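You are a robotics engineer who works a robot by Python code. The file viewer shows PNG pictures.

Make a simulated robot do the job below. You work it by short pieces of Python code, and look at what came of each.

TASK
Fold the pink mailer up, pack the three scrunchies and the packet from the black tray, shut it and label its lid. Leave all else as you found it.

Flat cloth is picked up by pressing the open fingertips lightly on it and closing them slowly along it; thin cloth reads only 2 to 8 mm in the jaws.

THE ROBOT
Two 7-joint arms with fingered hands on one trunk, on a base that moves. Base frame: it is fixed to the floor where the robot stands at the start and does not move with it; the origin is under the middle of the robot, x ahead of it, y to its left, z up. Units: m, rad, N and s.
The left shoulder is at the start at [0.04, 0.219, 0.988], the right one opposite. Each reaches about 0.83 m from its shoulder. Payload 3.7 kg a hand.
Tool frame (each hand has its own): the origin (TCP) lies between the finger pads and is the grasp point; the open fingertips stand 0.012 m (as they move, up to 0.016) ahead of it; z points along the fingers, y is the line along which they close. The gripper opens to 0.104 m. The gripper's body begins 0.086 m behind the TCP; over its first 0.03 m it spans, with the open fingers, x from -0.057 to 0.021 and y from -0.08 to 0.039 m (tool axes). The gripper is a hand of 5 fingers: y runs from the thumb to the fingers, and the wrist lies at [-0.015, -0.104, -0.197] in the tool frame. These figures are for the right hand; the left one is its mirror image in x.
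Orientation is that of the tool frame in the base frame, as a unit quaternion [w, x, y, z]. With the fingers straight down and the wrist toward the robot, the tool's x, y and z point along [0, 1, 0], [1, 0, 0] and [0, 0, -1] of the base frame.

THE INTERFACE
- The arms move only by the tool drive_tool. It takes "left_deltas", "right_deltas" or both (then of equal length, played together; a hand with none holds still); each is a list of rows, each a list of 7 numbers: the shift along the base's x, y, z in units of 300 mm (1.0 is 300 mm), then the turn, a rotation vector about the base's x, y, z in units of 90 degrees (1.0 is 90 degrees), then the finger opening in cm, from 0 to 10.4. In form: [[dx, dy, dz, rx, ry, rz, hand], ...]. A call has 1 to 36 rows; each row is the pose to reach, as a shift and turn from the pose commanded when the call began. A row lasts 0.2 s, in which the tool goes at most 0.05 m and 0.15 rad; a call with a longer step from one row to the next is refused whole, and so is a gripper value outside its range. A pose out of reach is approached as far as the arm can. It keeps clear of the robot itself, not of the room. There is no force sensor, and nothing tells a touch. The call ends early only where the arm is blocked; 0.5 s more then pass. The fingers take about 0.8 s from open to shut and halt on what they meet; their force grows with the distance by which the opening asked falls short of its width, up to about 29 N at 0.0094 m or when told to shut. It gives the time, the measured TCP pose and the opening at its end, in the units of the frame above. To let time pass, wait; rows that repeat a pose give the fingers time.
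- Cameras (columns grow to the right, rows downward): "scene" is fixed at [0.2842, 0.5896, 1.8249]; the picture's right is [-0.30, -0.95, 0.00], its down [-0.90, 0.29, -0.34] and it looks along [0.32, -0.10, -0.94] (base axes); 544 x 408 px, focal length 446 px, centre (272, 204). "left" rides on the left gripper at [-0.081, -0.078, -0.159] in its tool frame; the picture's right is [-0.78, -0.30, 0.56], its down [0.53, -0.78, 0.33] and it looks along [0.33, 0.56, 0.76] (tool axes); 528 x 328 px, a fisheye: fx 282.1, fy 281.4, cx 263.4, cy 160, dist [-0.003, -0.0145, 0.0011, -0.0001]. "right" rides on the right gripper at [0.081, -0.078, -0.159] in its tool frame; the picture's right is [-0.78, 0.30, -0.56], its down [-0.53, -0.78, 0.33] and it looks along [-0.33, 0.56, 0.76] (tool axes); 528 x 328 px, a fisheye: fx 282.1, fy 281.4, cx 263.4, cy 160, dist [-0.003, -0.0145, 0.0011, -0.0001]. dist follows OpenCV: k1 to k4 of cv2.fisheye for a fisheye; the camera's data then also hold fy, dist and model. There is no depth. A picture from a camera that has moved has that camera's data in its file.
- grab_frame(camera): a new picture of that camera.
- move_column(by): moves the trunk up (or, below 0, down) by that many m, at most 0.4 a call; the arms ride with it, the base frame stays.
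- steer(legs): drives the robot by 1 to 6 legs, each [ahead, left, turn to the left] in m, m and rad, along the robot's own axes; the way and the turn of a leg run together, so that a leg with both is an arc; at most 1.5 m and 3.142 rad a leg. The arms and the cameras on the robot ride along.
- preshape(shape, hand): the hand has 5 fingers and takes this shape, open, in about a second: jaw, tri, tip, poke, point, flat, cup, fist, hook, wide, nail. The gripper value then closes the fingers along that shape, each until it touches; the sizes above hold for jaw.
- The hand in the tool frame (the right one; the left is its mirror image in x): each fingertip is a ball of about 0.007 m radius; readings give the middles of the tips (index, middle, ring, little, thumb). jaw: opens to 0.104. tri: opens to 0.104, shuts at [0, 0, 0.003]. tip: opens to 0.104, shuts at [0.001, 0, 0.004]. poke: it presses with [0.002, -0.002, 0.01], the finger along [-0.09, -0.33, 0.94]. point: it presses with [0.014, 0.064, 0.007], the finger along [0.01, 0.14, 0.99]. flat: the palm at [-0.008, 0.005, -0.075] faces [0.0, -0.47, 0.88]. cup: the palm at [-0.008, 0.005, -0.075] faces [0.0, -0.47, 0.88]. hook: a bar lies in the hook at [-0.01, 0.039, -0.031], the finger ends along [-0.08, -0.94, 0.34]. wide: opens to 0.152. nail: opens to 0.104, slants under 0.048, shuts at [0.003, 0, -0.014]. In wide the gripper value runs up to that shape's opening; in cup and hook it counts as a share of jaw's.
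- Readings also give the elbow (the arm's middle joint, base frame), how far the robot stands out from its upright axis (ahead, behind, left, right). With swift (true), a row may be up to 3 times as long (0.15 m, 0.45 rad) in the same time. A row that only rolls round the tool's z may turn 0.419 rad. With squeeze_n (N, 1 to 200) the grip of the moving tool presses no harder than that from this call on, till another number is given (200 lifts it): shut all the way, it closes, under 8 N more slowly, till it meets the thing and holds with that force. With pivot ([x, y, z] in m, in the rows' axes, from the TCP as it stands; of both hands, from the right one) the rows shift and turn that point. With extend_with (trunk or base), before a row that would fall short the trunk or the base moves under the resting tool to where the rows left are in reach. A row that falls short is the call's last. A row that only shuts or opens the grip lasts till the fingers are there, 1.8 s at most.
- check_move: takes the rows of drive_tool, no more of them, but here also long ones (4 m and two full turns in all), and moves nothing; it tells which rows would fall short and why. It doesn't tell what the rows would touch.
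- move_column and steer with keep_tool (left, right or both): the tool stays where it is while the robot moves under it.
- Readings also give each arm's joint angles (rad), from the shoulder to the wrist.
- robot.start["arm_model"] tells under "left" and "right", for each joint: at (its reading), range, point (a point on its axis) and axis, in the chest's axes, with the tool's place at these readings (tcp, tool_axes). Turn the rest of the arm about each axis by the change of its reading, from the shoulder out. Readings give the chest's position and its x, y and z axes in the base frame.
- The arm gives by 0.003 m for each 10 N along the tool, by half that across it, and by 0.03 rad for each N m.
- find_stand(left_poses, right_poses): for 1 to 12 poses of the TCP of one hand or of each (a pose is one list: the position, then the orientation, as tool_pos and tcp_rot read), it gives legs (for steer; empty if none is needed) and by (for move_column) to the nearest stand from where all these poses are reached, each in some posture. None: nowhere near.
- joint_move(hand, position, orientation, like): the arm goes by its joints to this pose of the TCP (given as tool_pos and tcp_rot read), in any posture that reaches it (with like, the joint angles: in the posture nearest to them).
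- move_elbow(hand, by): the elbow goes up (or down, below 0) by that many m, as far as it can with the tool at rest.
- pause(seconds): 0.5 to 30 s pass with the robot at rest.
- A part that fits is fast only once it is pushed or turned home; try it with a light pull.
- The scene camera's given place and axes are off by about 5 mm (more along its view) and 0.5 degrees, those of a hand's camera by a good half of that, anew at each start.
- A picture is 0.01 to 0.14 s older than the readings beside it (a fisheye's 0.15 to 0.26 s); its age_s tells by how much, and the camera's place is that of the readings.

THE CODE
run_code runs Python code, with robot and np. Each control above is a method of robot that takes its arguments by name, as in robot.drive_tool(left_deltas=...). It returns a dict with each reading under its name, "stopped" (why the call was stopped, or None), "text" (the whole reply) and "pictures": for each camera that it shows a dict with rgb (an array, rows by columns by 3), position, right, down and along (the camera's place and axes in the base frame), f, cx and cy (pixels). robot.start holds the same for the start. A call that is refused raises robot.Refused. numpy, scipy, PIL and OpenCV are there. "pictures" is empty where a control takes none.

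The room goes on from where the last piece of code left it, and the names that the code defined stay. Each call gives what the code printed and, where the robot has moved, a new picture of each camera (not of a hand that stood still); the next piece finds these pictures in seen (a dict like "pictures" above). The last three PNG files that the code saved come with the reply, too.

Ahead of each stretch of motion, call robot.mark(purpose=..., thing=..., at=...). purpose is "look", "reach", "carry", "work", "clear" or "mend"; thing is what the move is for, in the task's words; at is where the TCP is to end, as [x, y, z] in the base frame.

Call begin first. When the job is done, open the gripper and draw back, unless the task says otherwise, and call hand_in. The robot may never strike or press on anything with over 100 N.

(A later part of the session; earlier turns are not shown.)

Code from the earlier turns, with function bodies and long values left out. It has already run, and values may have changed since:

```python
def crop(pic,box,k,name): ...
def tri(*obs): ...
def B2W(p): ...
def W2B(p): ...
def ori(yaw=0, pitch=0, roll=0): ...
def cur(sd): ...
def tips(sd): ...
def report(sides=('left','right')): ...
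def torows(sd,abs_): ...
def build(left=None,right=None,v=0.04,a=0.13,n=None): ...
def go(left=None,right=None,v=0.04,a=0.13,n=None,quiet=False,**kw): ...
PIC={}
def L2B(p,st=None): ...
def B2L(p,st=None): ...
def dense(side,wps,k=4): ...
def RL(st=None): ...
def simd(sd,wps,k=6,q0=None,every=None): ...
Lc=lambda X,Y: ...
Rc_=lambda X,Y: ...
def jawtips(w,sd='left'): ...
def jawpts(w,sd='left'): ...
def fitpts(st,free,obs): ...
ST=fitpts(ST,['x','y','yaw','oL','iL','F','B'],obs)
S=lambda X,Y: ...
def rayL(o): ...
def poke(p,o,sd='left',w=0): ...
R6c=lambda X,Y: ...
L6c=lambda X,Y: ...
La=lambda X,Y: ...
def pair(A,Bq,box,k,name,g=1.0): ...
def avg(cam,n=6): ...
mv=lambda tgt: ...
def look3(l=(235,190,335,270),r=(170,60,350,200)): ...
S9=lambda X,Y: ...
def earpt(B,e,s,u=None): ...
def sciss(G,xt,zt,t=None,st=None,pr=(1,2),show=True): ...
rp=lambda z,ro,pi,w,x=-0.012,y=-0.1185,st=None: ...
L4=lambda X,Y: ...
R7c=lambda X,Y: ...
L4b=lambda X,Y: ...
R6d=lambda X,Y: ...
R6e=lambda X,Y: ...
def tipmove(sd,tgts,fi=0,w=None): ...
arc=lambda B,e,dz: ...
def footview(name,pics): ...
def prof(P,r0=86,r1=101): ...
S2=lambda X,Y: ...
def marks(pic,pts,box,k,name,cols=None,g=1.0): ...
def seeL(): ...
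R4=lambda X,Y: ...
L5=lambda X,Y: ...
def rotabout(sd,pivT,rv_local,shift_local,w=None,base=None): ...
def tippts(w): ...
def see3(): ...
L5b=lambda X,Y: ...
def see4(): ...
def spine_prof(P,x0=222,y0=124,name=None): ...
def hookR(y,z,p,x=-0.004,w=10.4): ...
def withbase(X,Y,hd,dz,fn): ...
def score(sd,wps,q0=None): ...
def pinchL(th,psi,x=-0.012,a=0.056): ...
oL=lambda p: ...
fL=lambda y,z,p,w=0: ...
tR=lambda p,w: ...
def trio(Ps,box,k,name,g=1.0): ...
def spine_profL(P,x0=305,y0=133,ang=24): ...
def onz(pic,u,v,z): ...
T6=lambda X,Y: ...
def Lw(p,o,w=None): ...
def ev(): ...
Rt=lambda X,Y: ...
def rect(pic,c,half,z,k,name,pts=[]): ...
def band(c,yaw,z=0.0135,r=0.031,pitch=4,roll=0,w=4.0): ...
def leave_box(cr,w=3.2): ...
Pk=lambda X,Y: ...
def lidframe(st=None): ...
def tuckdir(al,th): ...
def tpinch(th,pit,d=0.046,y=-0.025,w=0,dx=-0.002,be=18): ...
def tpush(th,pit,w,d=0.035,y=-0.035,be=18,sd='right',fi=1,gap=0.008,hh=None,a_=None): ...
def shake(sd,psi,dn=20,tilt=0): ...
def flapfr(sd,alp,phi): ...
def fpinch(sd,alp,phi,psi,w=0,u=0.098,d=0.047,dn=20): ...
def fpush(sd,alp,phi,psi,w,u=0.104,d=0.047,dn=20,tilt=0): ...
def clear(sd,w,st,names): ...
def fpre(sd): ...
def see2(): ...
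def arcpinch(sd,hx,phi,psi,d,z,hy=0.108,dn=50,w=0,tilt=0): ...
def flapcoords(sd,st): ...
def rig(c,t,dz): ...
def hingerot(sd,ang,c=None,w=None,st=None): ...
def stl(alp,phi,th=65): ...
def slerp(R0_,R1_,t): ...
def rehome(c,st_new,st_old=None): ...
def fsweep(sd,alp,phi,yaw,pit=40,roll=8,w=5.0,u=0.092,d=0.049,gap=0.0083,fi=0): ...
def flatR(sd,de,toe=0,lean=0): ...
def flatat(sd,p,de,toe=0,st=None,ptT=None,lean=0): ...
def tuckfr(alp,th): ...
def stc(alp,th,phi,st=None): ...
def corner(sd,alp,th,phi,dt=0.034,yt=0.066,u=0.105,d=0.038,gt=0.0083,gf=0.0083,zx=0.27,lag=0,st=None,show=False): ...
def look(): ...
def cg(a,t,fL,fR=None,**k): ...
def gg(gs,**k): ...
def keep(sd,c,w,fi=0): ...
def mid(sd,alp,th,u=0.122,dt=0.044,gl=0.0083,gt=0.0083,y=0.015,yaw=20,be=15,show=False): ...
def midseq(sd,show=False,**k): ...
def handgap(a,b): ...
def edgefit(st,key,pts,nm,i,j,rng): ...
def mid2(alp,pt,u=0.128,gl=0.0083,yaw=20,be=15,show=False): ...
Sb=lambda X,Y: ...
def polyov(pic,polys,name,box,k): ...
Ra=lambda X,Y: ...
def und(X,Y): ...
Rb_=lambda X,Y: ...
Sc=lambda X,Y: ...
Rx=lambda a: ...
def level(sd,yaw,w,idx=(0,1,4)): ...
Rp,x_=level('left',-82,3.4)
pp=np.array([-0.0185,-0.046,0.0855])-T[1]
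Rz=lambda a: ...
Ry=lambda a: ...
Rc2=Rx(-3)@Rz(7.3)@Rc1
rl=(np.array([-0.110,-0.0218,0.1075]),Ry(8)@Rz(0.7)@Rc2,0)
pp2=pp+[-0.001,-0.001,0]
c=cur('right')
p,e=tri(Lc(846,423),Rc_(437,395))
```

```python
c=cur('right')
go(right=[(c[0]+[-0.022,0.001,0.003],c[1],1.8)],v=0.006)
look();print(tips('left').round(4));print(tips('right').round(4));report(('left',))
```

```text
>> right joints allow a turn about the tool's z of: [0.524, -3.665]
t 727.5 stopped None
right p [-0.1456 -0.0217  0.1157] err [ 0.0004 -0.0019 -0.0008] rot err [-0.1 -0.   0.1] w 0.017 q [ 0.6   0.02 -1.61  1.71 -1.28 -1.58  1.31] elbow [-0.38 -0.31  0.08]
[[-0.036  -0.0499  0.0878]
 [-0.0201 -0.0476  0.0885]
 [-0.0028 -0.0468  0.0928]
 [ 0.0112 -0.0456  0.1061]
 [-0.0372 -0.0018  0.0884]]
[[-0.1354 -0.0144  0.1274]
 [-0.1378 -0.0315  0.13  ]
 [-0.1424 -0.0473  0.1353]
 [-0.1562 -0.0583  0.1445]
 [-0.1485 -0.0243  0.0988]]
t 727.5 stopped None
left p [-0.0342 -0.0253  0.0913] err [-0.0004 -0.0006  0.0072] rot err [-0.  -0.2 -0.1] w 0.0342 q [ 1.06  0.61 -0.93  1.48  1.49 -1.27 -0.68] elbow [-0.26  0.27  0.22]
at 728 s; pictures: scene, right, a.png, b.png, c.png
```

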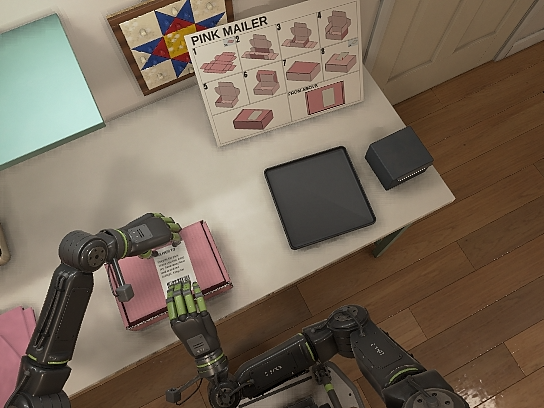

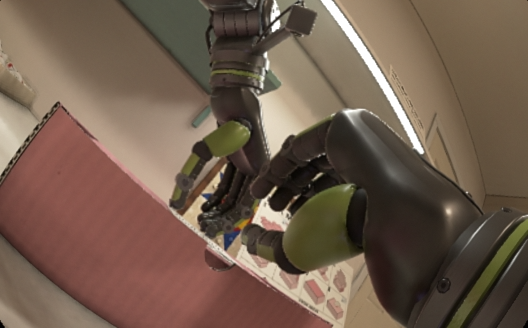

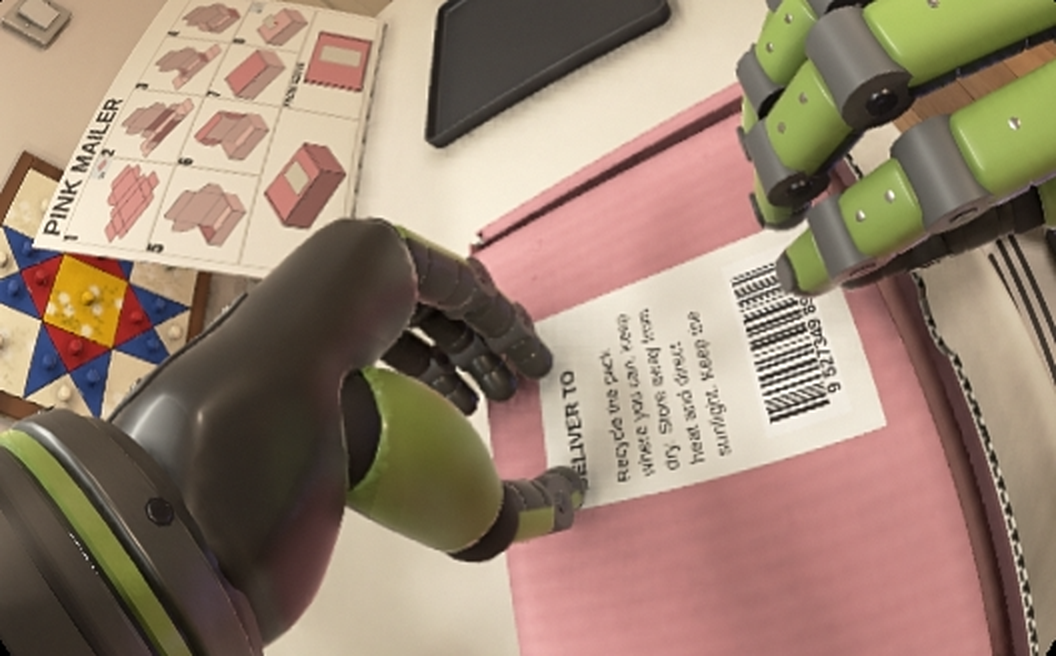

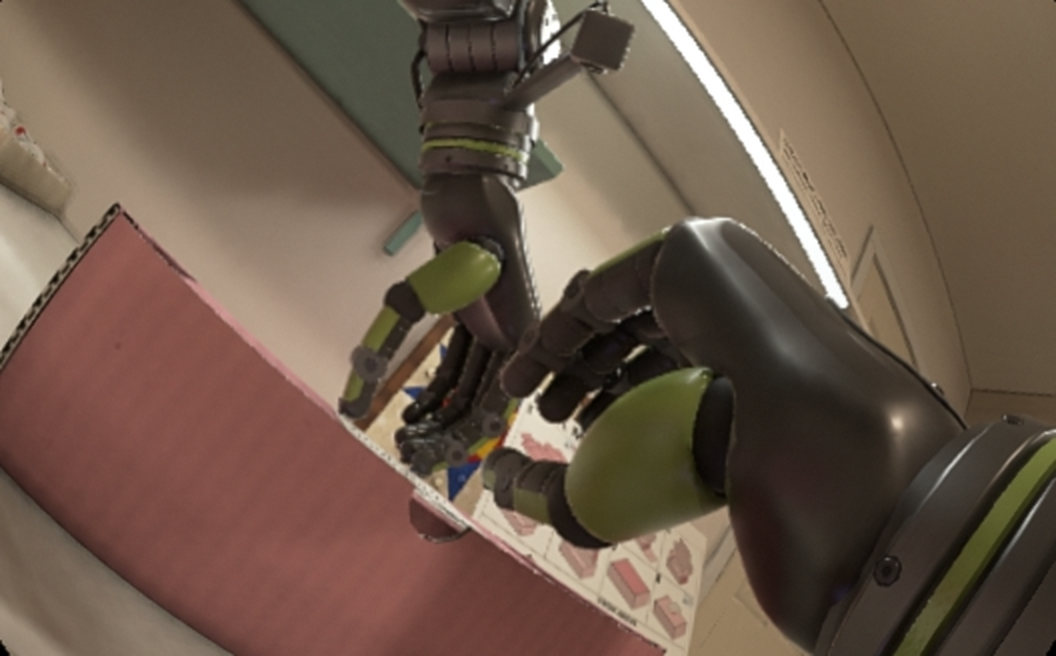

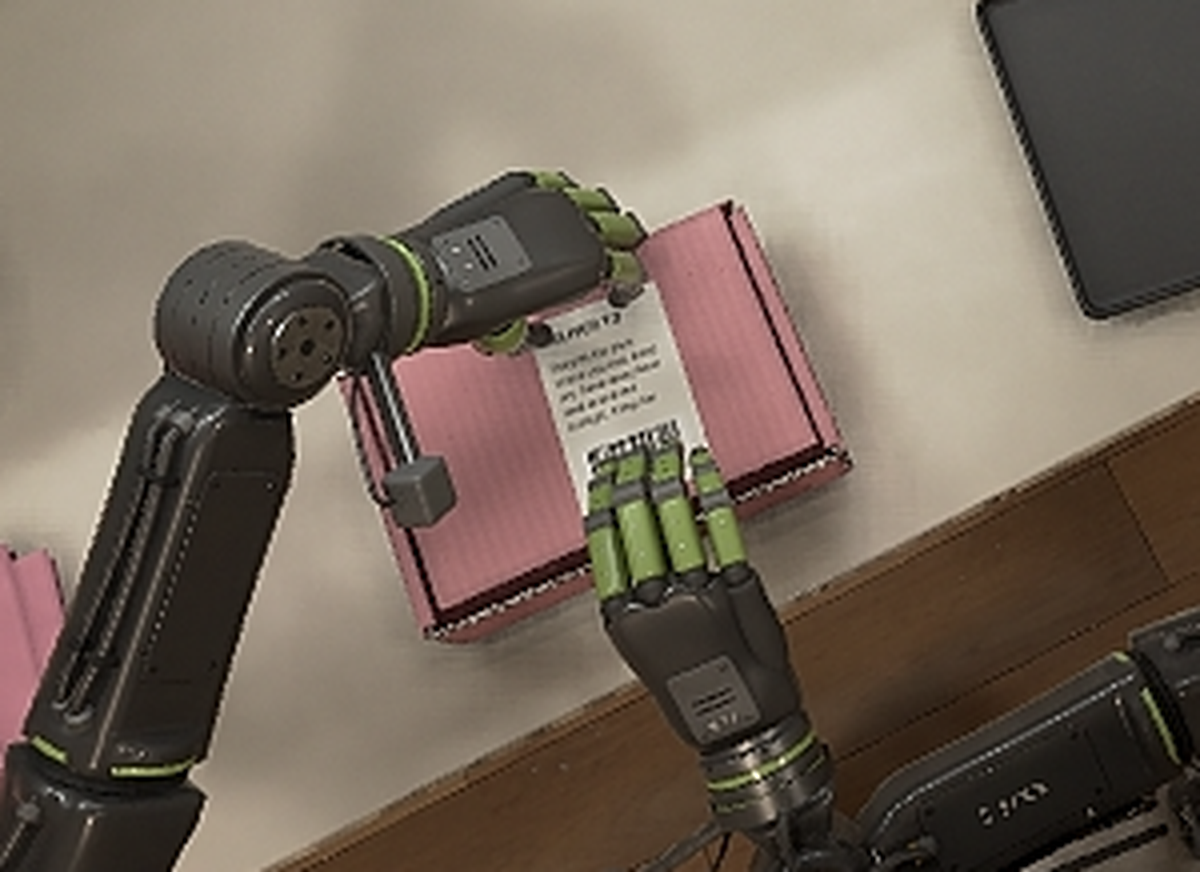

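```python
obs=[(*S(721,207),'lid',0),(*S(440,612),'lid',2),(*S(820,442),'lid',3),(*S(425,634),'oL',3),(*S(848,450),'oR',3),(*S(456,644),'base',3),(*S(853,466),'base',0),(*S(737,205),'oR',2),(*Lc(476,250),'lid',0),(*Rc_(116,206),'oL',3)]
s2=fitpts(ST,['x','y','yaw'],obs);ST.update(x=s2['x'],y=s2['y'],yaw=s2['yaw'])
for nm,ob,z in (('FR',S(654,283),0.079),('FR',Lc(535,323),0.079),('NL',Lc(886,426),0.074),('NL',S(584,517),0.074),('Ledge',Lc(590,507),0.078),('Redge',Lc(762,230),0.075),('lidFL',S(440,612),0.073),('lidFR',S(820,442),0.073),('hR',S(721,207),0.078),('hR',Lc(476,250),0.078)):
    print(nm,B2L(onz(*ob,z)).round(4))
print('NL tri',B2L(W2B(tri(Lc(886,426),S(584,517))[0])).round(4))
print(B2L(tips('left')).round(4))
crop(PIC['right'],(140,170,290,300),8,'b.png');crop(PIC['scene'],(95,205,245,335),8,'c.png')
```

```text
{'x': -0.0847, 'y': -0.0066, 'yaw': -3.0588} res [-0.2  1.5  0.7 -0.  -1.1  2.1 -0.2 -0.9 -2.5  0.1  2.4 -0.9 -0.7  1.6  0.7  1.   0.9  5.   0.2  4.1]
FR [ 0.0543 -0.0589  0.079 ]
FR [ 0.0523 -0.061   0.079 ]
NL [-0.0559  0.0202  0.074 ]
NL [-0.0534  0.0219  0.074 ]
Ledge [0.043  0.0149 0.078 ]
Redge [-0.0417 -0.0575  0.075 ]
lidFL [-0.0698  0.11    0.073 ]
lidFR [-0.0672 -0.112   0.073 ]
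hR [ 0.0818 -0.1099  0.078 ]
hR [ 0.0783 -0.1127  0.078 ]
NL tri [-0.0553  0.021   0.0808]
[[ 0.051  -0.0406  0.0878]
 [ 0.0667 -0.0375  0.0885]
 [ 0.0839 -0.0357  0.0928]
 [ 0.0979 -0.0338  0.1061]
 [ 0.0471  0.0074  0.0884]]
at 728 s; pictures: b.png, c.png
```

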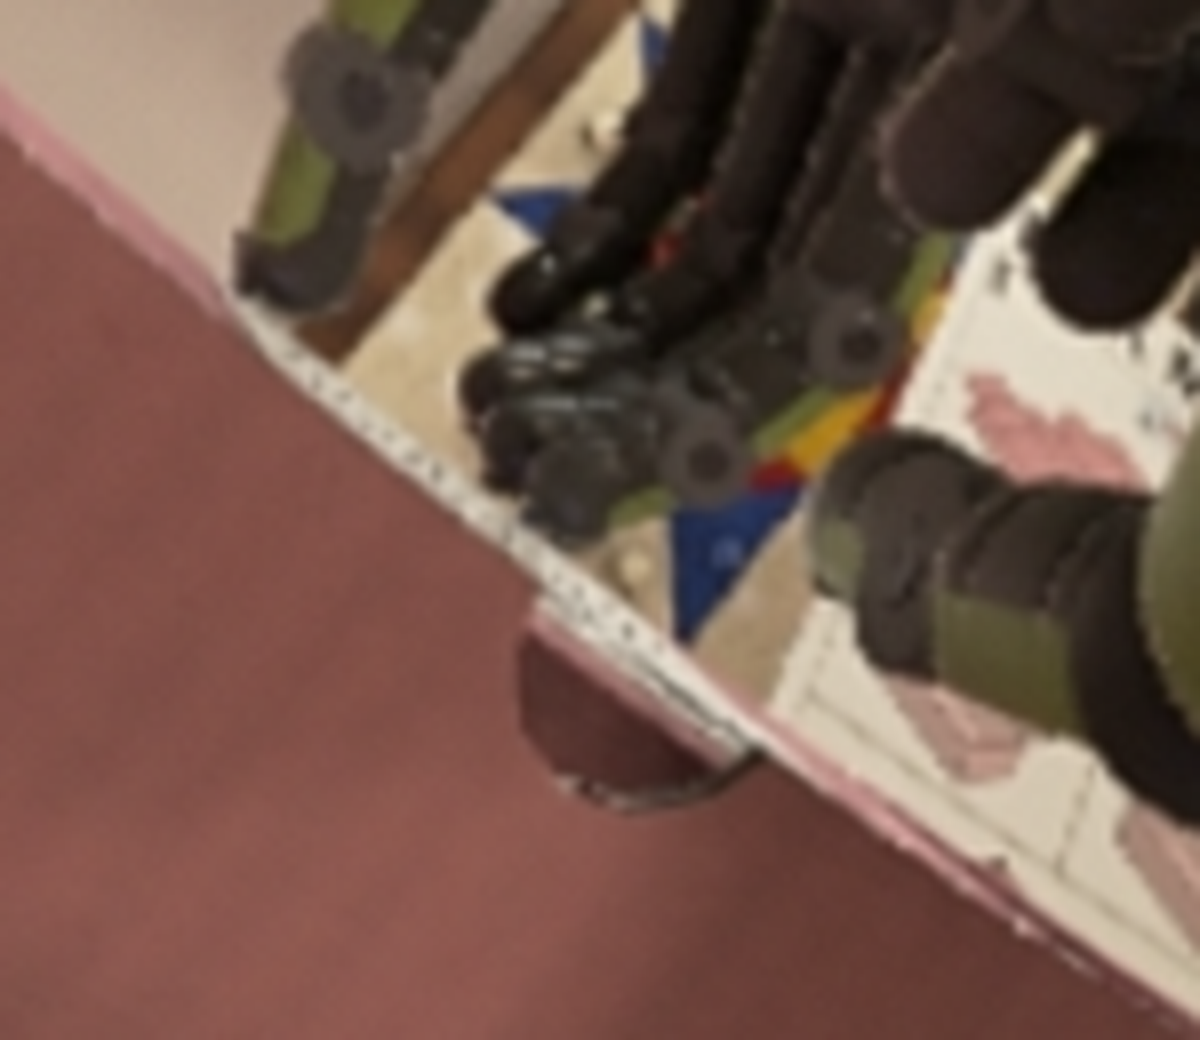

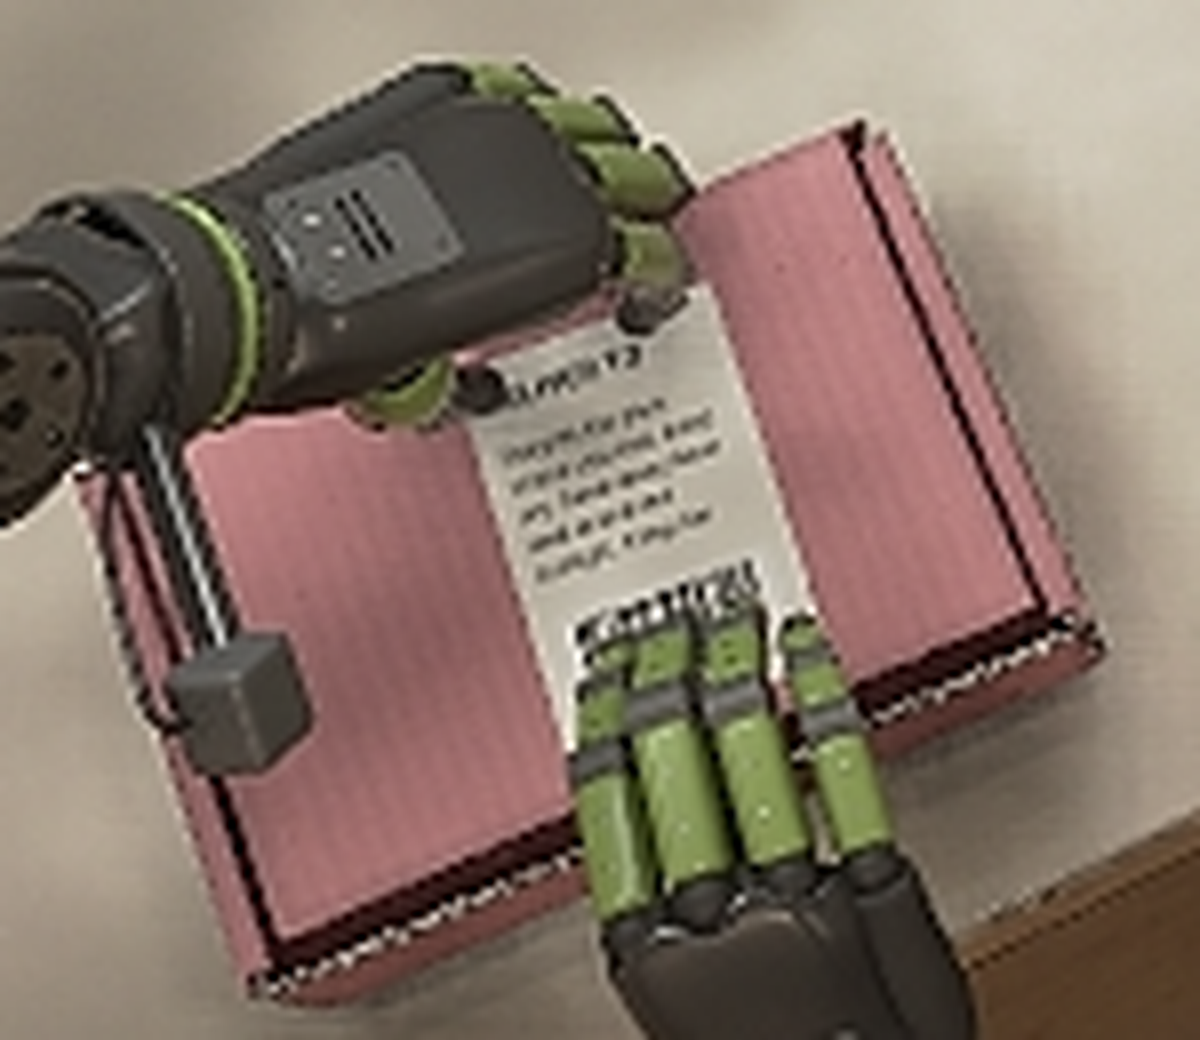

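```python
def stroke(w,x,z,yaw=-84):
    R,_=level('left',yaw,w);T=jawtips(w,'left')@R.T;m=(T[0]+T[4])/2
    return (L2B(np.array([x,-0.019-0.04*x,z])-m),RL()@R,w)
c=cur('right');Rs=RL()@ori(6,56,0);T=jawtips(0.4,'right')@ori(6,56,0).T
ps=np.array([-0.0785-0.007-0.0015,-0.028,0.040])-np.array([T[:,0].max(),0,0])
St=[(c[0]+[-0.04,-0.003,-0.008],slerp(c[1],Rs,0.4),1.0),(L2B(ps+[-0.012,0,0.012]),Rs,0.4),(L2B(ps),Rs,0.4)]
for w in dense('right',[(c[0],c[1],None)]+[(w[0],w[1],None) for w in St],3): print(w[0].round(3),clear('right',(w[0],w[1],1.0),ST,['lid','F']))
Pp,Rd=jawpts(0.4,'right');P=St[-1][0]+Pp@Rs.T;print('lowest',(P[:,2]-Rd).min().round(3))
for w in (0.3,4.1): print(handgap(stroke(w,-0.05,0.080),St[-1]))
simd('right',St);simd('left',[stroke(0.3,0.048,0.1),stroke(0.3,0.048,0.083),stroke(0.3,-0.05,0.079),stroke(4.1,-0.05,0.079)])
r=robot.check_move(right_deltas=torows('right',build(None,St,0.05,0.3)['right']));print(r['text'][:200])
```

```text
[-0.159 -0.021  0.114] {'lid': (0.019, 28), 'F': (0.017, 28)}
[-0.173 -0.022  0.111] {'lid': (0.023, 28), 'F': (0.018, 28)}
[-0.186 -0.023  0.109] {'lid': (0.032, 28), 'F': (0.026, 28)}
[-0.189 -0.025  0.09 ] {'lid': (0.026, 0), 'F': (0.021, 0)}
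[-0.192 -0.027  0.071] {'lid': (0.018, 7), 'F': (0.011, 7)}
[-0.194 -0.029  0.052] {'lid': (0.023, 8), 'F': (0.013, 7)}
[-0.19  -0.029  0.048] {'lid': (0.019, 15), 'F': (0.009, 7)}
[-0.187 -0.029  0.044] {'lid': (0.016, 15), 'F': (0.005, 7)}
[-0.183 -0.029  0.04 ] {'lid': (0.015, 9), 'F': (0.001, 7)}
lowest 0.014
(0.031, (0, 9))
(0.031, (0, 9))
right [-0.186 -0.023  0.109] [ 0.53  0.05 -1.63  1.85 -1.25 -1.61  1.28] e 0.0 elb [-0.4  -0.32  0.07] wr [-0.41 -0.03  0.1 ]
right [-0.194 -0.029  0.052] [ 0.47  0.13 -1.63  1.86 -1.15 -1.53  1.46] e 0.0 elb [-0.42 -0.35  0.06] wr [-0.42 -0.06  0.08]
right [-0.183 -0.029  0.04 ] [ 0.48  0.14 -1.62  1.81 -1.14 -1.51  1.51] e 0.0 elb [-0.42 -0.35  0.06] wr [-0.4  -0.06  0.06]
left [-0.035 -0.03   0.103] [ 1.07  0.6  -0.9   1.44  1.58 -1.31 -0.79] e 0.0 elb [-0.25  0.26  0.22] wr [-0.03  0.09  0.29]
left [-0.035 -0.03   0.086] [ 1.04  0.6  -0.91  1.42  1.57 -1.29 -0.82] e 0.0 elb [-0.26  0.26  0.22] wr [-0.03  0.09  0.28]
left [-0.133 -0.021  0.082] [ 0.88  0.8  -0.9   1.88  1.52 -1.2  -0.58] e 0.0 elb [-0.31  0.32  0.21] wr [-0.13  0.1   0.27]
left [-0.133 -0.021  0.082] [ 0.91  0.79 -0.92  1.88  1.49 -1.24 -0.55] e 0.0 elb [-0.3   0.32  0.21] wr [-0.13  0.09  0.28]
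every row is in reach
right fingertips at the last pose, as now bent (base frame): [[0.458, 0.73, 0.809], [0.461, 0.713, 0.808], [0.462, 0.696, 0.811], [0.456, 0.68, 0.82], [0.441, 0.72, 0.782]]
at 728 s; pictures: scene
```

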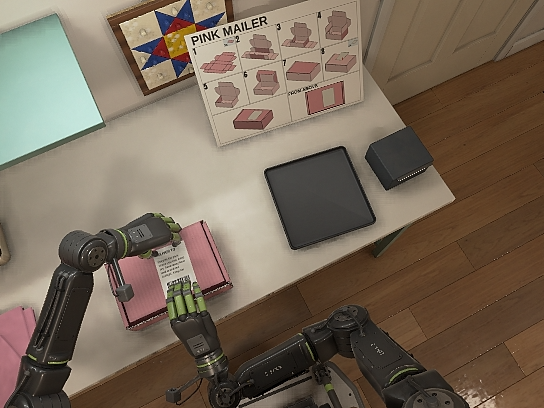

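```python
St=[St[0],(St[1][0]+[0,0,0.004],Rs,0.4),(St[2][0]+[0,0,0.005],Rs,0.4)]
cl=cur('left')
robot.mark(purpose='work',thing='label (smooth it down)',at=list(map(float,B2W(stroke(0.3,-0.05,0.079)[0]))))
go(left=[(cl[0]+[0,0,0.014],cl[1],3.4),stroke(0.3,0.047,0.097),None],right=St,v=[0.02,0.025,0.008])
look();print(B2L(tips('left')).round(4));print(B2L(tips('right')).round(4))
```

```text
>> left joints allow a turn about the tool's z of: [2.094, -3.665]
>> right joints allow a turn about the tool's z of: [0.698, -2.793]
t 730.6 stopped None
left p [-0.0363 -0.029   0.1012] err [-0.0003  0.0011  0.0011] rot err [-0.1 -0.2 -0. ] w 0.0007 q [ 1.06  0.6  -0.9   1.45  1.57 -1.31 -0.79] elbow [-0.26  0.27  0.22]
right p [-0.1835 -0.0308  0.0443] err [-0.001  -0.0014 -0.0007] rot err [-0.1 -0.1  0.1] w 0.0032 q [ 0.49  0.15 -1.62  1.84 -1.14 -1.51  1.49] elbow [-0.42 -0.35  0.06]
[[ 0.0442 -0.03    0.0977]
 [ 0.0613 -0.0264  0.099 ]
 [ 0.0778 -0.0249  0.1026]
 [ 0.093  -0.0257  0.1143]
 [ 0.0495 -0.0108  0.0977]]
[[-0.0896 -0.0216  0.0491]
 [-0.0876 -0.039   0.0496]
 [-0.0892 -0.0564  0.0522]
 [-0.0969 -0.0716  0.0612]
 [-0.1003 -0.0299  0.0341]]
at 731 s; pictures: scene, right, left, a.png, b.png, c.png
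```

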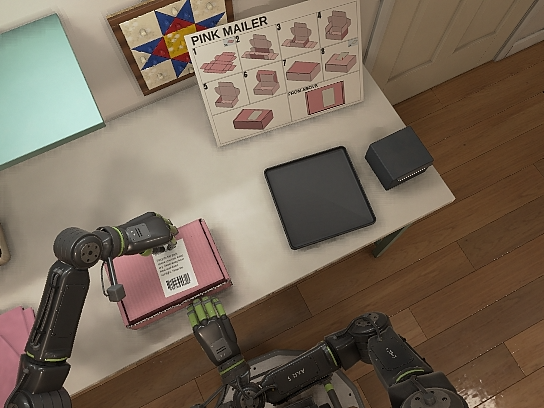

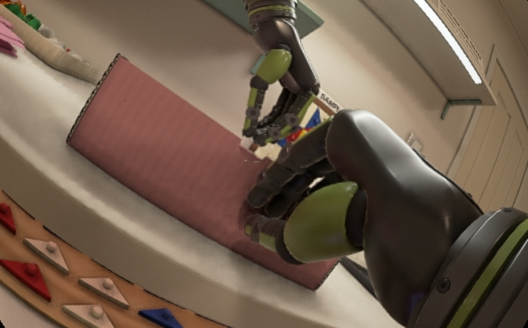

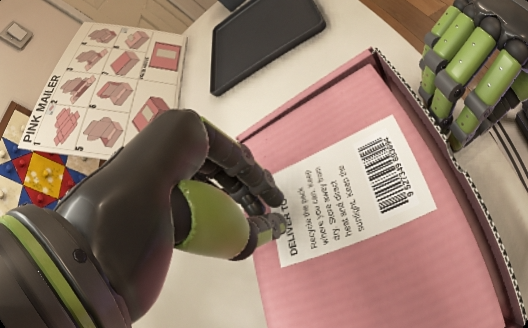

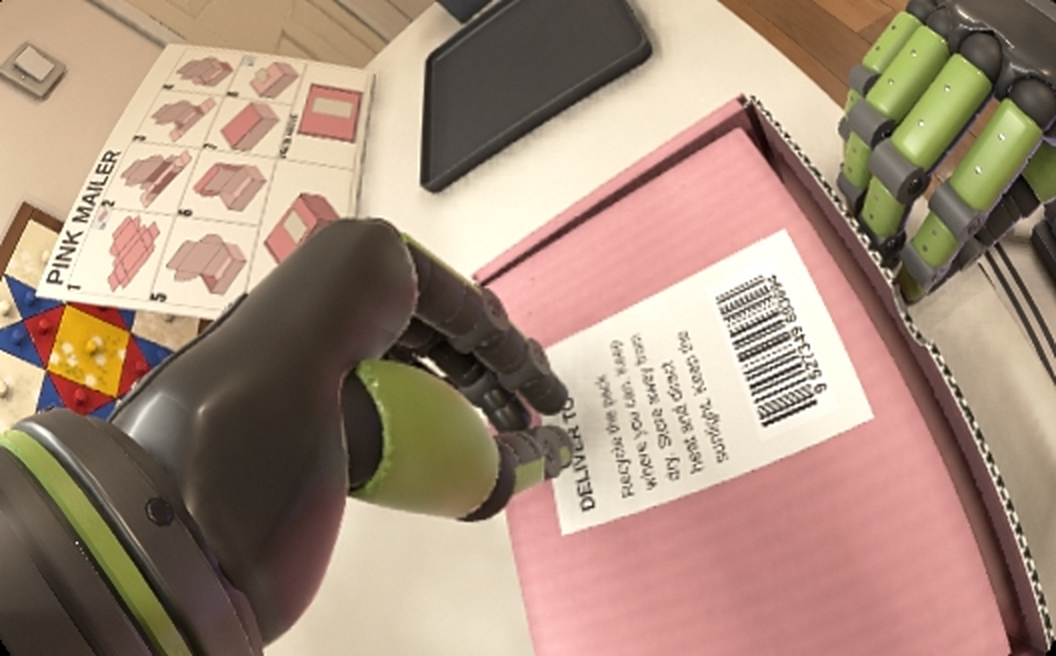

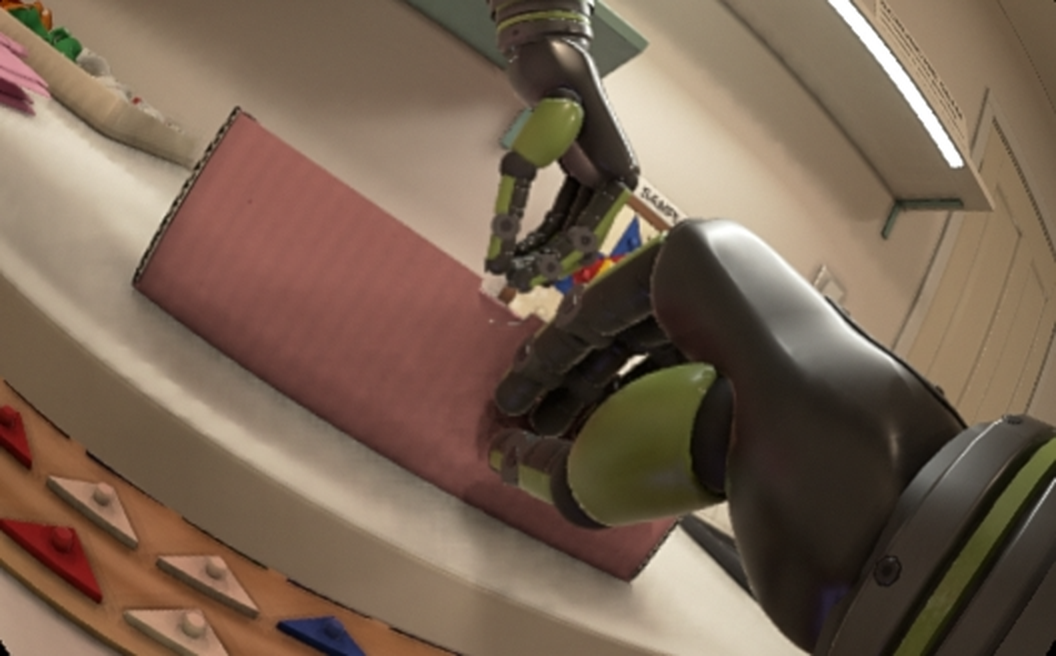

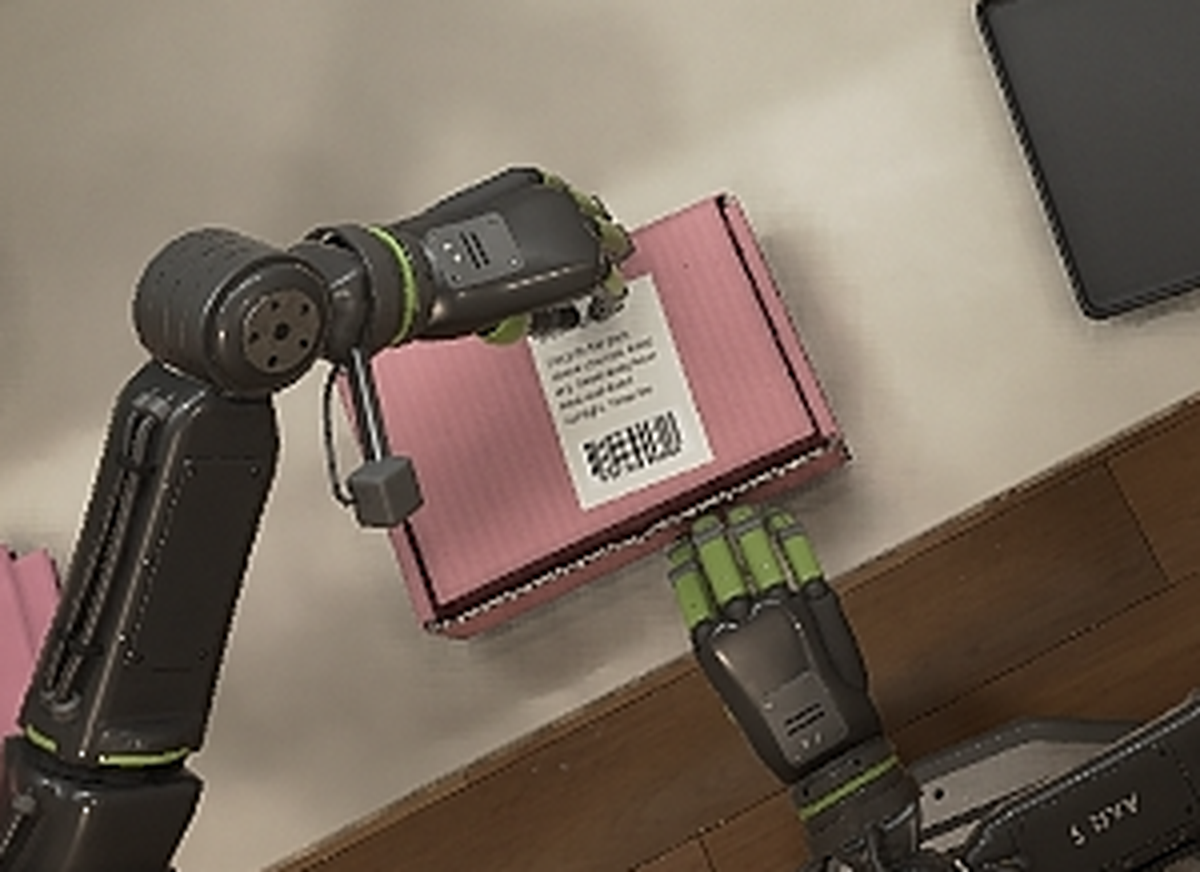

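```python
obs=[(*S(715,200),'lid',0),(*S(440,607),'lid',2),(*S(817,435),'lid',3),(*S(426,629),'oL',3),(*S(845,443),'oR',3),(*S(457,640),'base',3),(*S(850,460),'base',0),(*S(732,198),'oR',2)]
s2=fitpts(ST,['x','y','yaw'],obs);ST.update(x=s2['x'],y=s2['y'],yaw=s2['yaw'])
for nm,ob,z in (('FR',S(650,274),0.079),('NL',S(583,511),0.075),('NR',S(716,459),0.075),('FL',Lc(563,535),0.079),('NL',Lc(874,417),0.075),('NR',Lc(783,229),0.075)): print(nm,B2L(onz(*ob,z)).round(4))
go(left=[stroke(0.3,0.048,0.084),stroke(0.3,-0.048,0.0795)],v=[0.006,0.01])
look();print(B2L(tips('left')).round(4));report(('right',))
```

```text
{'x': -0.0806, 'y': -0.0068, 'yaw': -1.8898} res [-0.3  1.2  1.1  0.1 -0.8  1.   0.  -0.7 -2.2 -1.1  2.5 -0.9 -0.4  0.3  0.3  0.5]
FR [ 0.0549 -0.0598  0.079 ]
NL [-0.054   0.0222  0.075 ]
NR [-0.0583 -0.0546  0.075 ]
FL [0.0586 0.0136 0.079 ]
NL [-0.055   0.0201  0.075 ]
NR [-0.0587 -0.0562  0.075 ]
>> left joints allow a turn about the tool's z of: [2.793, -2.967]
t 733.7 stopped None
left p [-0.1265 -0.0227  0.0872] err [-0.0003 -0.0003  0.0046] rot err [-0.3 -0.4 -0. ] w 0.0021 q [ 0.91  0.79 -0.91  1.88  1.51 -1.2  -0.55] elbow [-0.3   0.32  0.21]
[[-0.0507 -0.0276  0.0837]
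 [-0.0336 -0.024   0.085 ]
 [-0.0171 -0.0225  0.0887]
 [-0.002  -0.0232  0.1005]
 [-0.0463 -0.0073  0.0838]]
t 733.7 stopped None
right p [-0.183  -0.0322  0.0445] err [-0.0005 -0.0028 -0.0005] rot err [-0.1 -0.1  0.1] w 0.0032 q [ 0.49  0.15 -1.62  1.84 -1.14 -1.51  1.49] elbow [-0.42 -0.35  0.06]
at 734 s; pictures: scene, left, a.png, b.png, c.png
```

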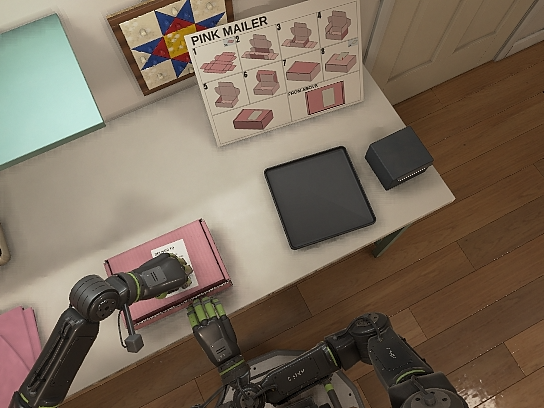

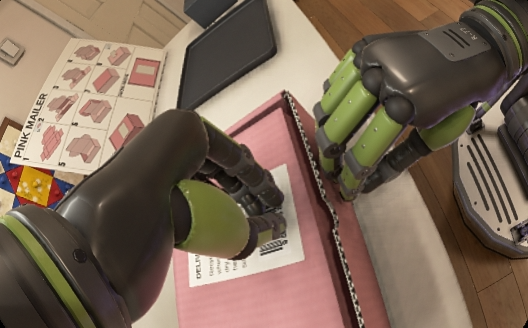

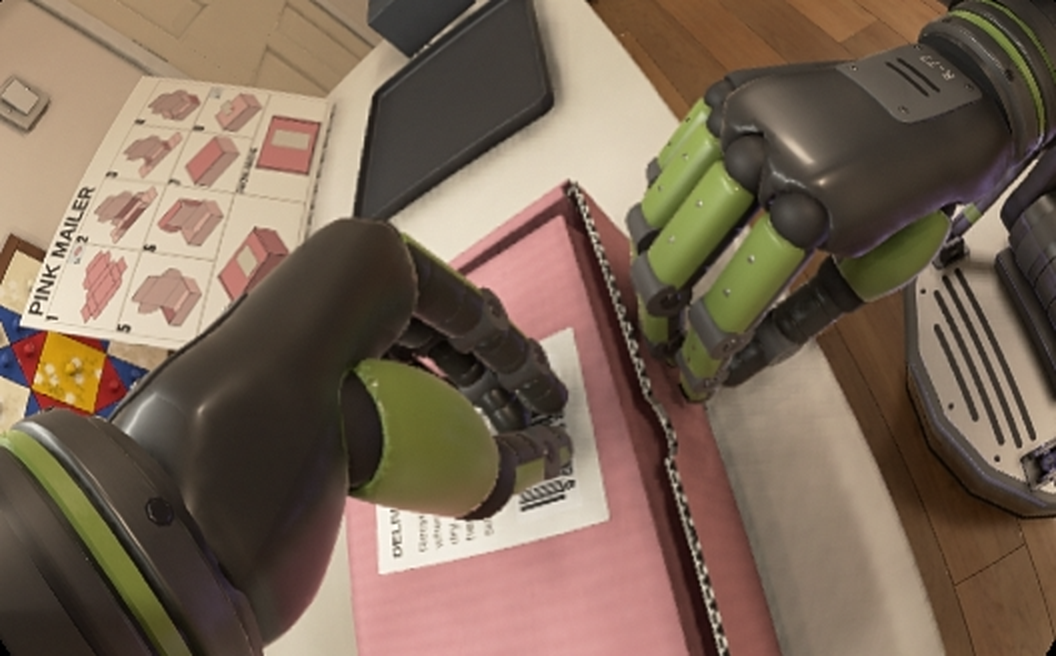

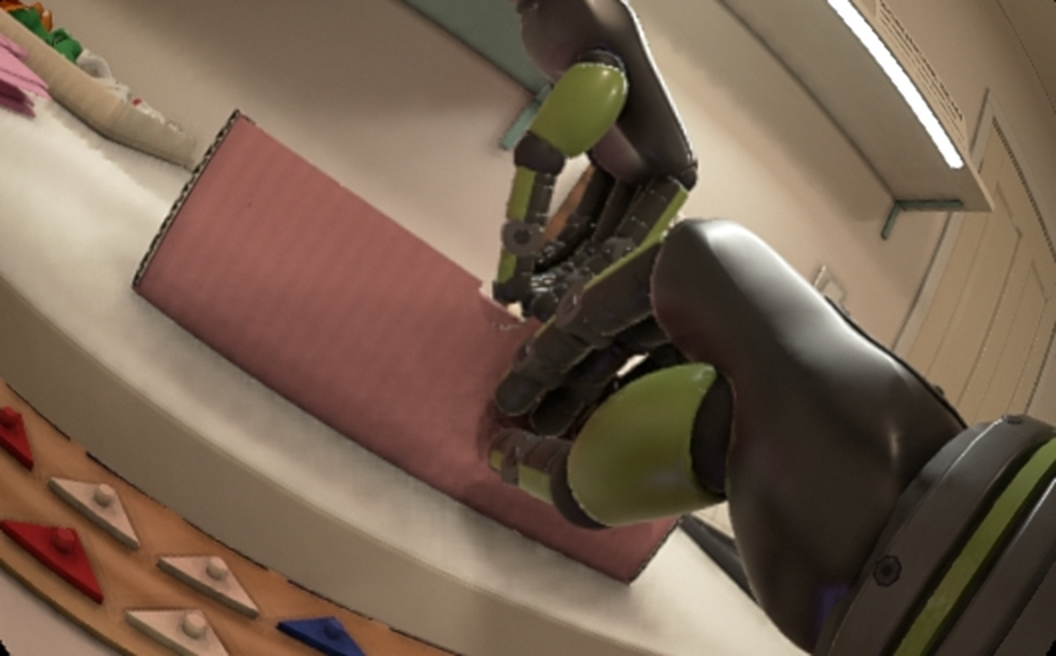

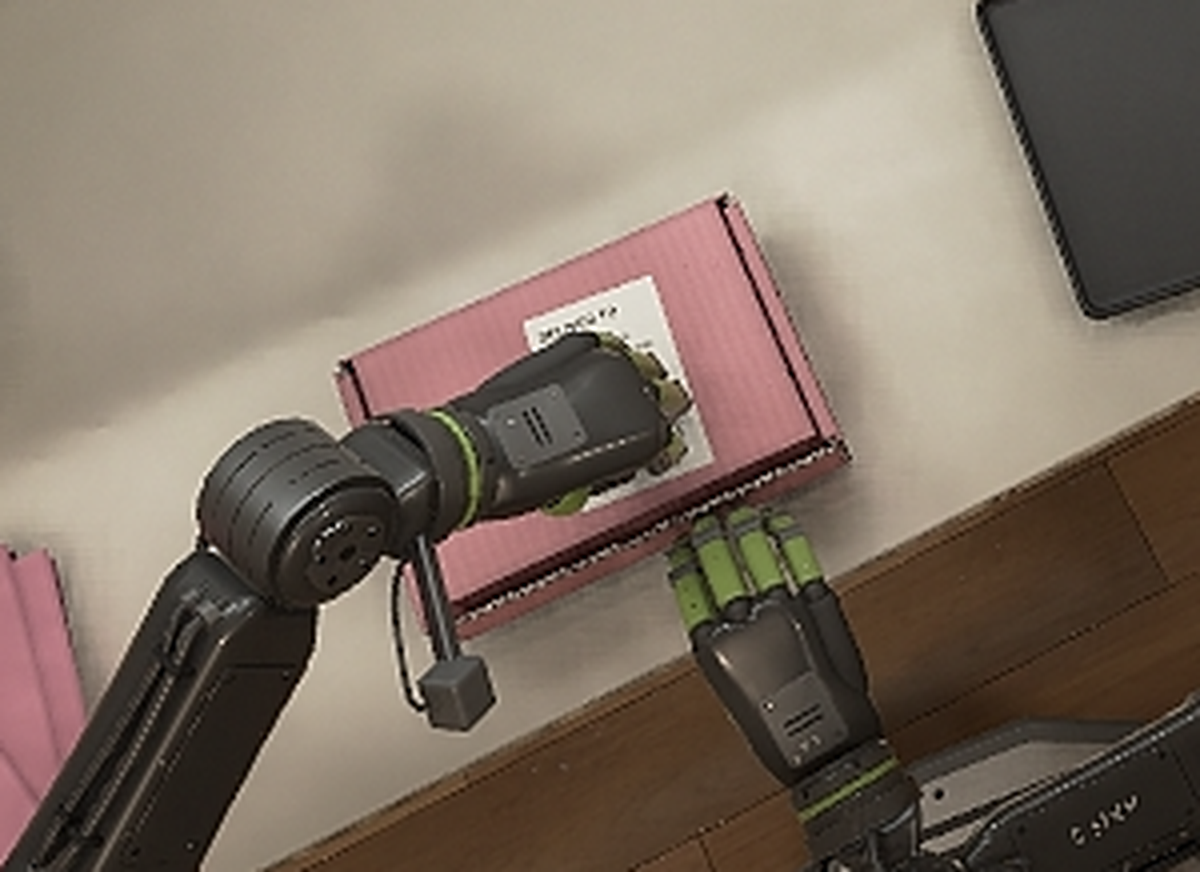

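```python
def stroke(w,x,z,yaw=-86):
    R,_=level('left',yaw,w);T=jawtips(w,'left')@R.T;m=(T[0]+T[4])/2
    return (L2B(np.array([x,-0.020-0.053*x,z])-m),RL()@R,w)
go(left=[stroke(0.3,-0.044,0.094),stroke(4.3,0.046,0.099),stroke(4.3,0.050,0.084),stroke(4.3,-0.050,0.0797)],v=[0.008,0.024,0.006,0.01])
look();print(B2L(tips('left')).round(4))
```

```text
>> left joints allow a turn about the tool's z of: [2.793, -2.967]
t 738.0 stopped None
left p [-0.1265 -0.0236  0.088 ] err [ 0.0017 -0.0008  0.0052] rot err [ 0.2 -0.4 -0.1] w 0.0413 q [ 0.95  0.77 -0.94  1.86  1.49 -1.25 -0.55] elbow [-0.29  0.31  0.21]
[[-0.0496 -0.047   0.0843]
 [-0.0322 -0.0465  0.0844]
 [-0.0155 -0.0453  0.0894]
 [-0.0001 -0.0456  0.1028]
 [-0.0467  0.0118  0.0844]]
at 738 s; pictures: scene, left, a.png, b.png, c.png
```

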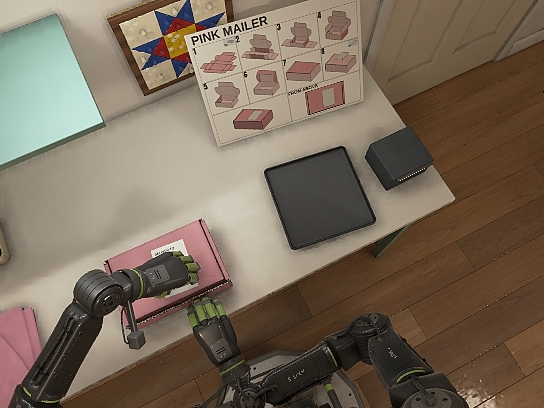

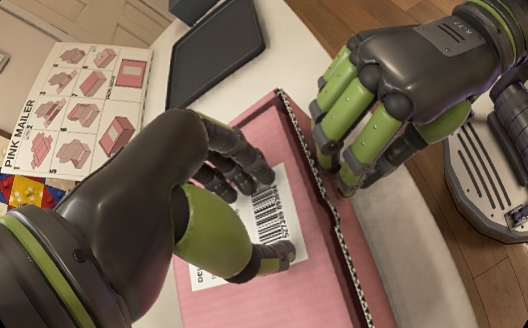

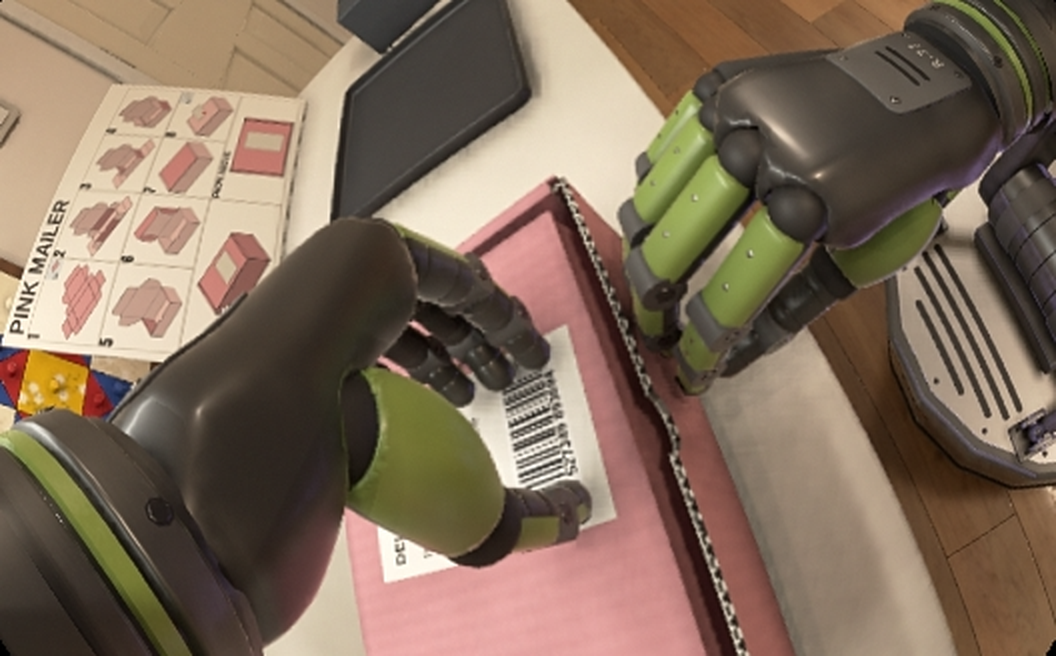

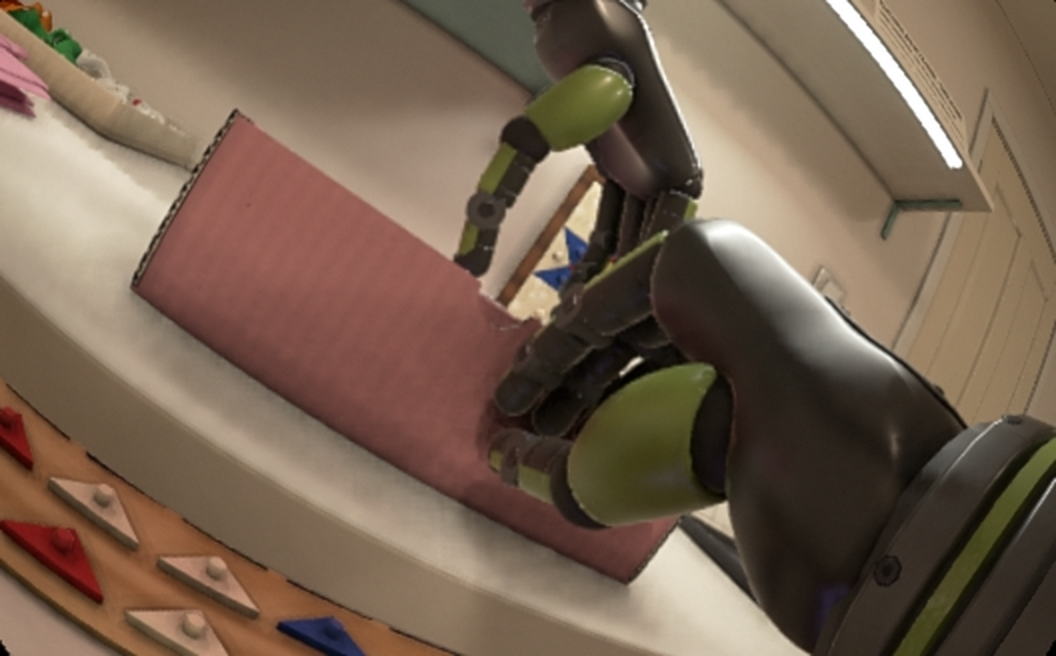

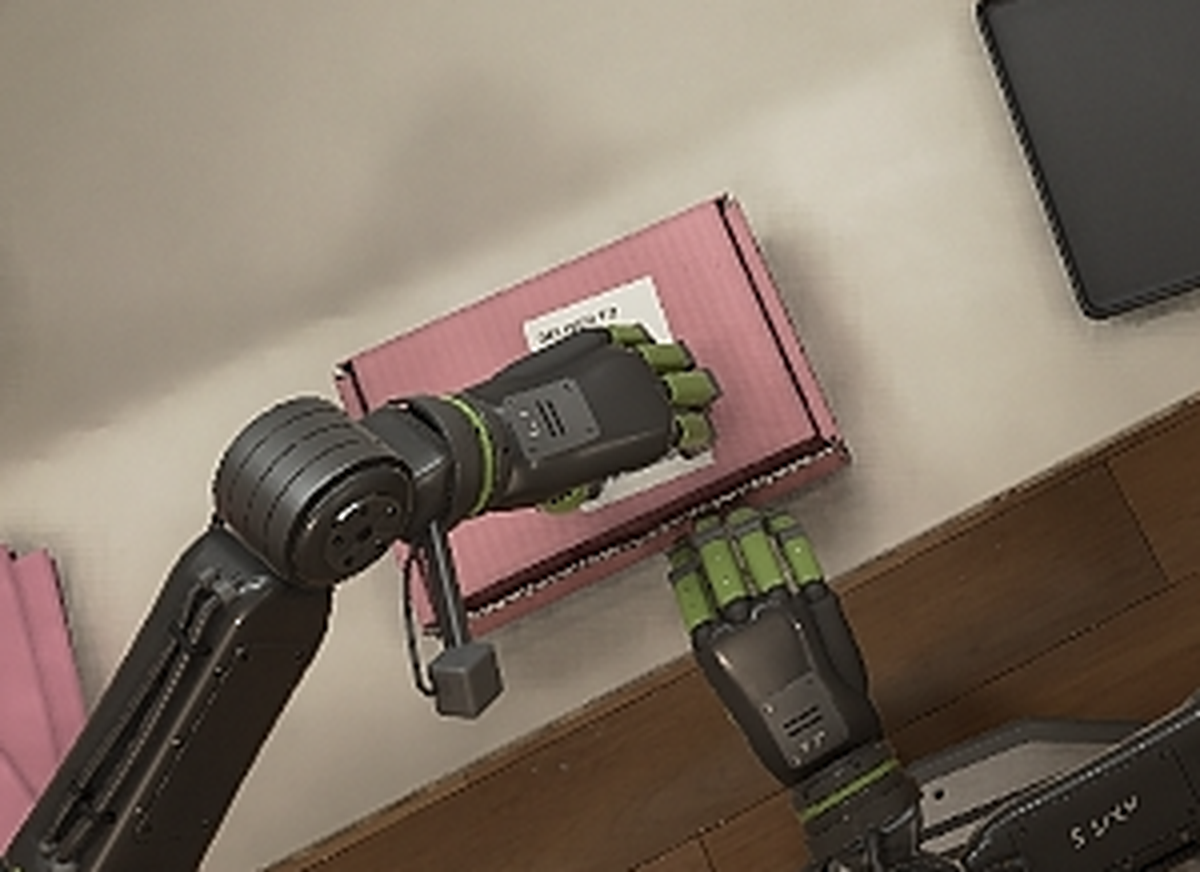

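```python
cl=cur('left');cr=cur('right')
Lz=[(cl[0]+[0,0,0.03],cl[1],4.5),(cl[0]+[0,0.08,0.09],slerp(cl[1],ori(-70,20,0),0.5),8),(np.array([-0.12,0.19,0.22]),ori(-70,20,0),10.4)]
Rz_=[(cr[0]+[-0.02,-0.004,0.014],cr[1],0.4),(np.array([-0.205,-0.10,0.135]),slerp(cr[1],ori(20,45,0),0.5),4),(np.array([-0.16,-0.25,0.22]),ori(20,45,0),10.4)]
for w,w_ in zip(dense('right',[(cr[0],cr[1],None)]+[(w[0],w[1],None) for w in Rz_],3),np.interp(np.arange(1,10)/3,range(4),[0.4,0.4,4,10.4])): print(w[0].round(3),clear('right',(w[0],w[1],w_),ST,['lid','F','oR']))
A=build(Lz,Rz_,0.05,0.3);r=robot.check_move(left_deltas=torows('left',A['left']),right_deltas=torows('right',A['right']));print(r['text'][:150])
assert r['text'].startswith('every row')
robot.mark(purpose='clear',thing='pink mailer',at=list(map(float,B2W(Rz_[-1][0]))))
go(left=Lz,right=Rz_,v=[0.015,0.04,0.04])
look();crop(PIC['scene'],(85,200,245,340),8,'c.png')
```

```text
[-0.189 -0.031  0.05 ] {'lid': (0.024, 8), 'F': (0.014, 7), 'oR': (0.051, 21)}
[-0.196 -0.032  0.054] {'lid': (0.03, 8), 'F': (0.021, 7), 'oR': (0.054, 21)}
[-0.203 -0.033  0.059] {'lid': (0.035, 7), 'F': (0.028, 7), 'oR': (0.057, 21)}
[-0.203 -0.056  0.084] {'lid': (0.034, 7), 'F': (0.028, 7), 'oR': (0.048, 14)}
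[-0.204 -0.078  0.11 ] {'lid': (0.052, 7), 'F': (0.047, 7), 'oR': (0.053, 14)}
[-0.205 -0.1    0.135] {'lid': (0.068, 28), 'F': (0.062, 28), 'oR': (0.065, 28)}
[-0.19  -0.15   0.163] {'lid': (0.086, 28), 'F': (0.077, 28), 'oR': (0.075, 28)}
[-0.175 -0.2    0.192] {'lid': (0.128, 28), 'F': (0.118, 28), 'oR': (0.116, 28)}
[-0.16 -0.25  0.22] {'lid': (0.18, 28), 'F': (0.171, 28), 'oR': (0.168, 28)}
right hand would fall short: row 6, 7, 8 (row 6: joint 4 at its end (1 is at the shoulder); short by 0.034 m and 0.035 rad; the last pose is in reach 
Traceback (most recent call last):
  File "code502", line 6, in <module>
    assert r['text'].startswith('every row')
           ~~~~~~~~~~~~~~~~~~~~^^^^^^^^^^^^^
AssertionError
at 738 s; pictures: scene
```

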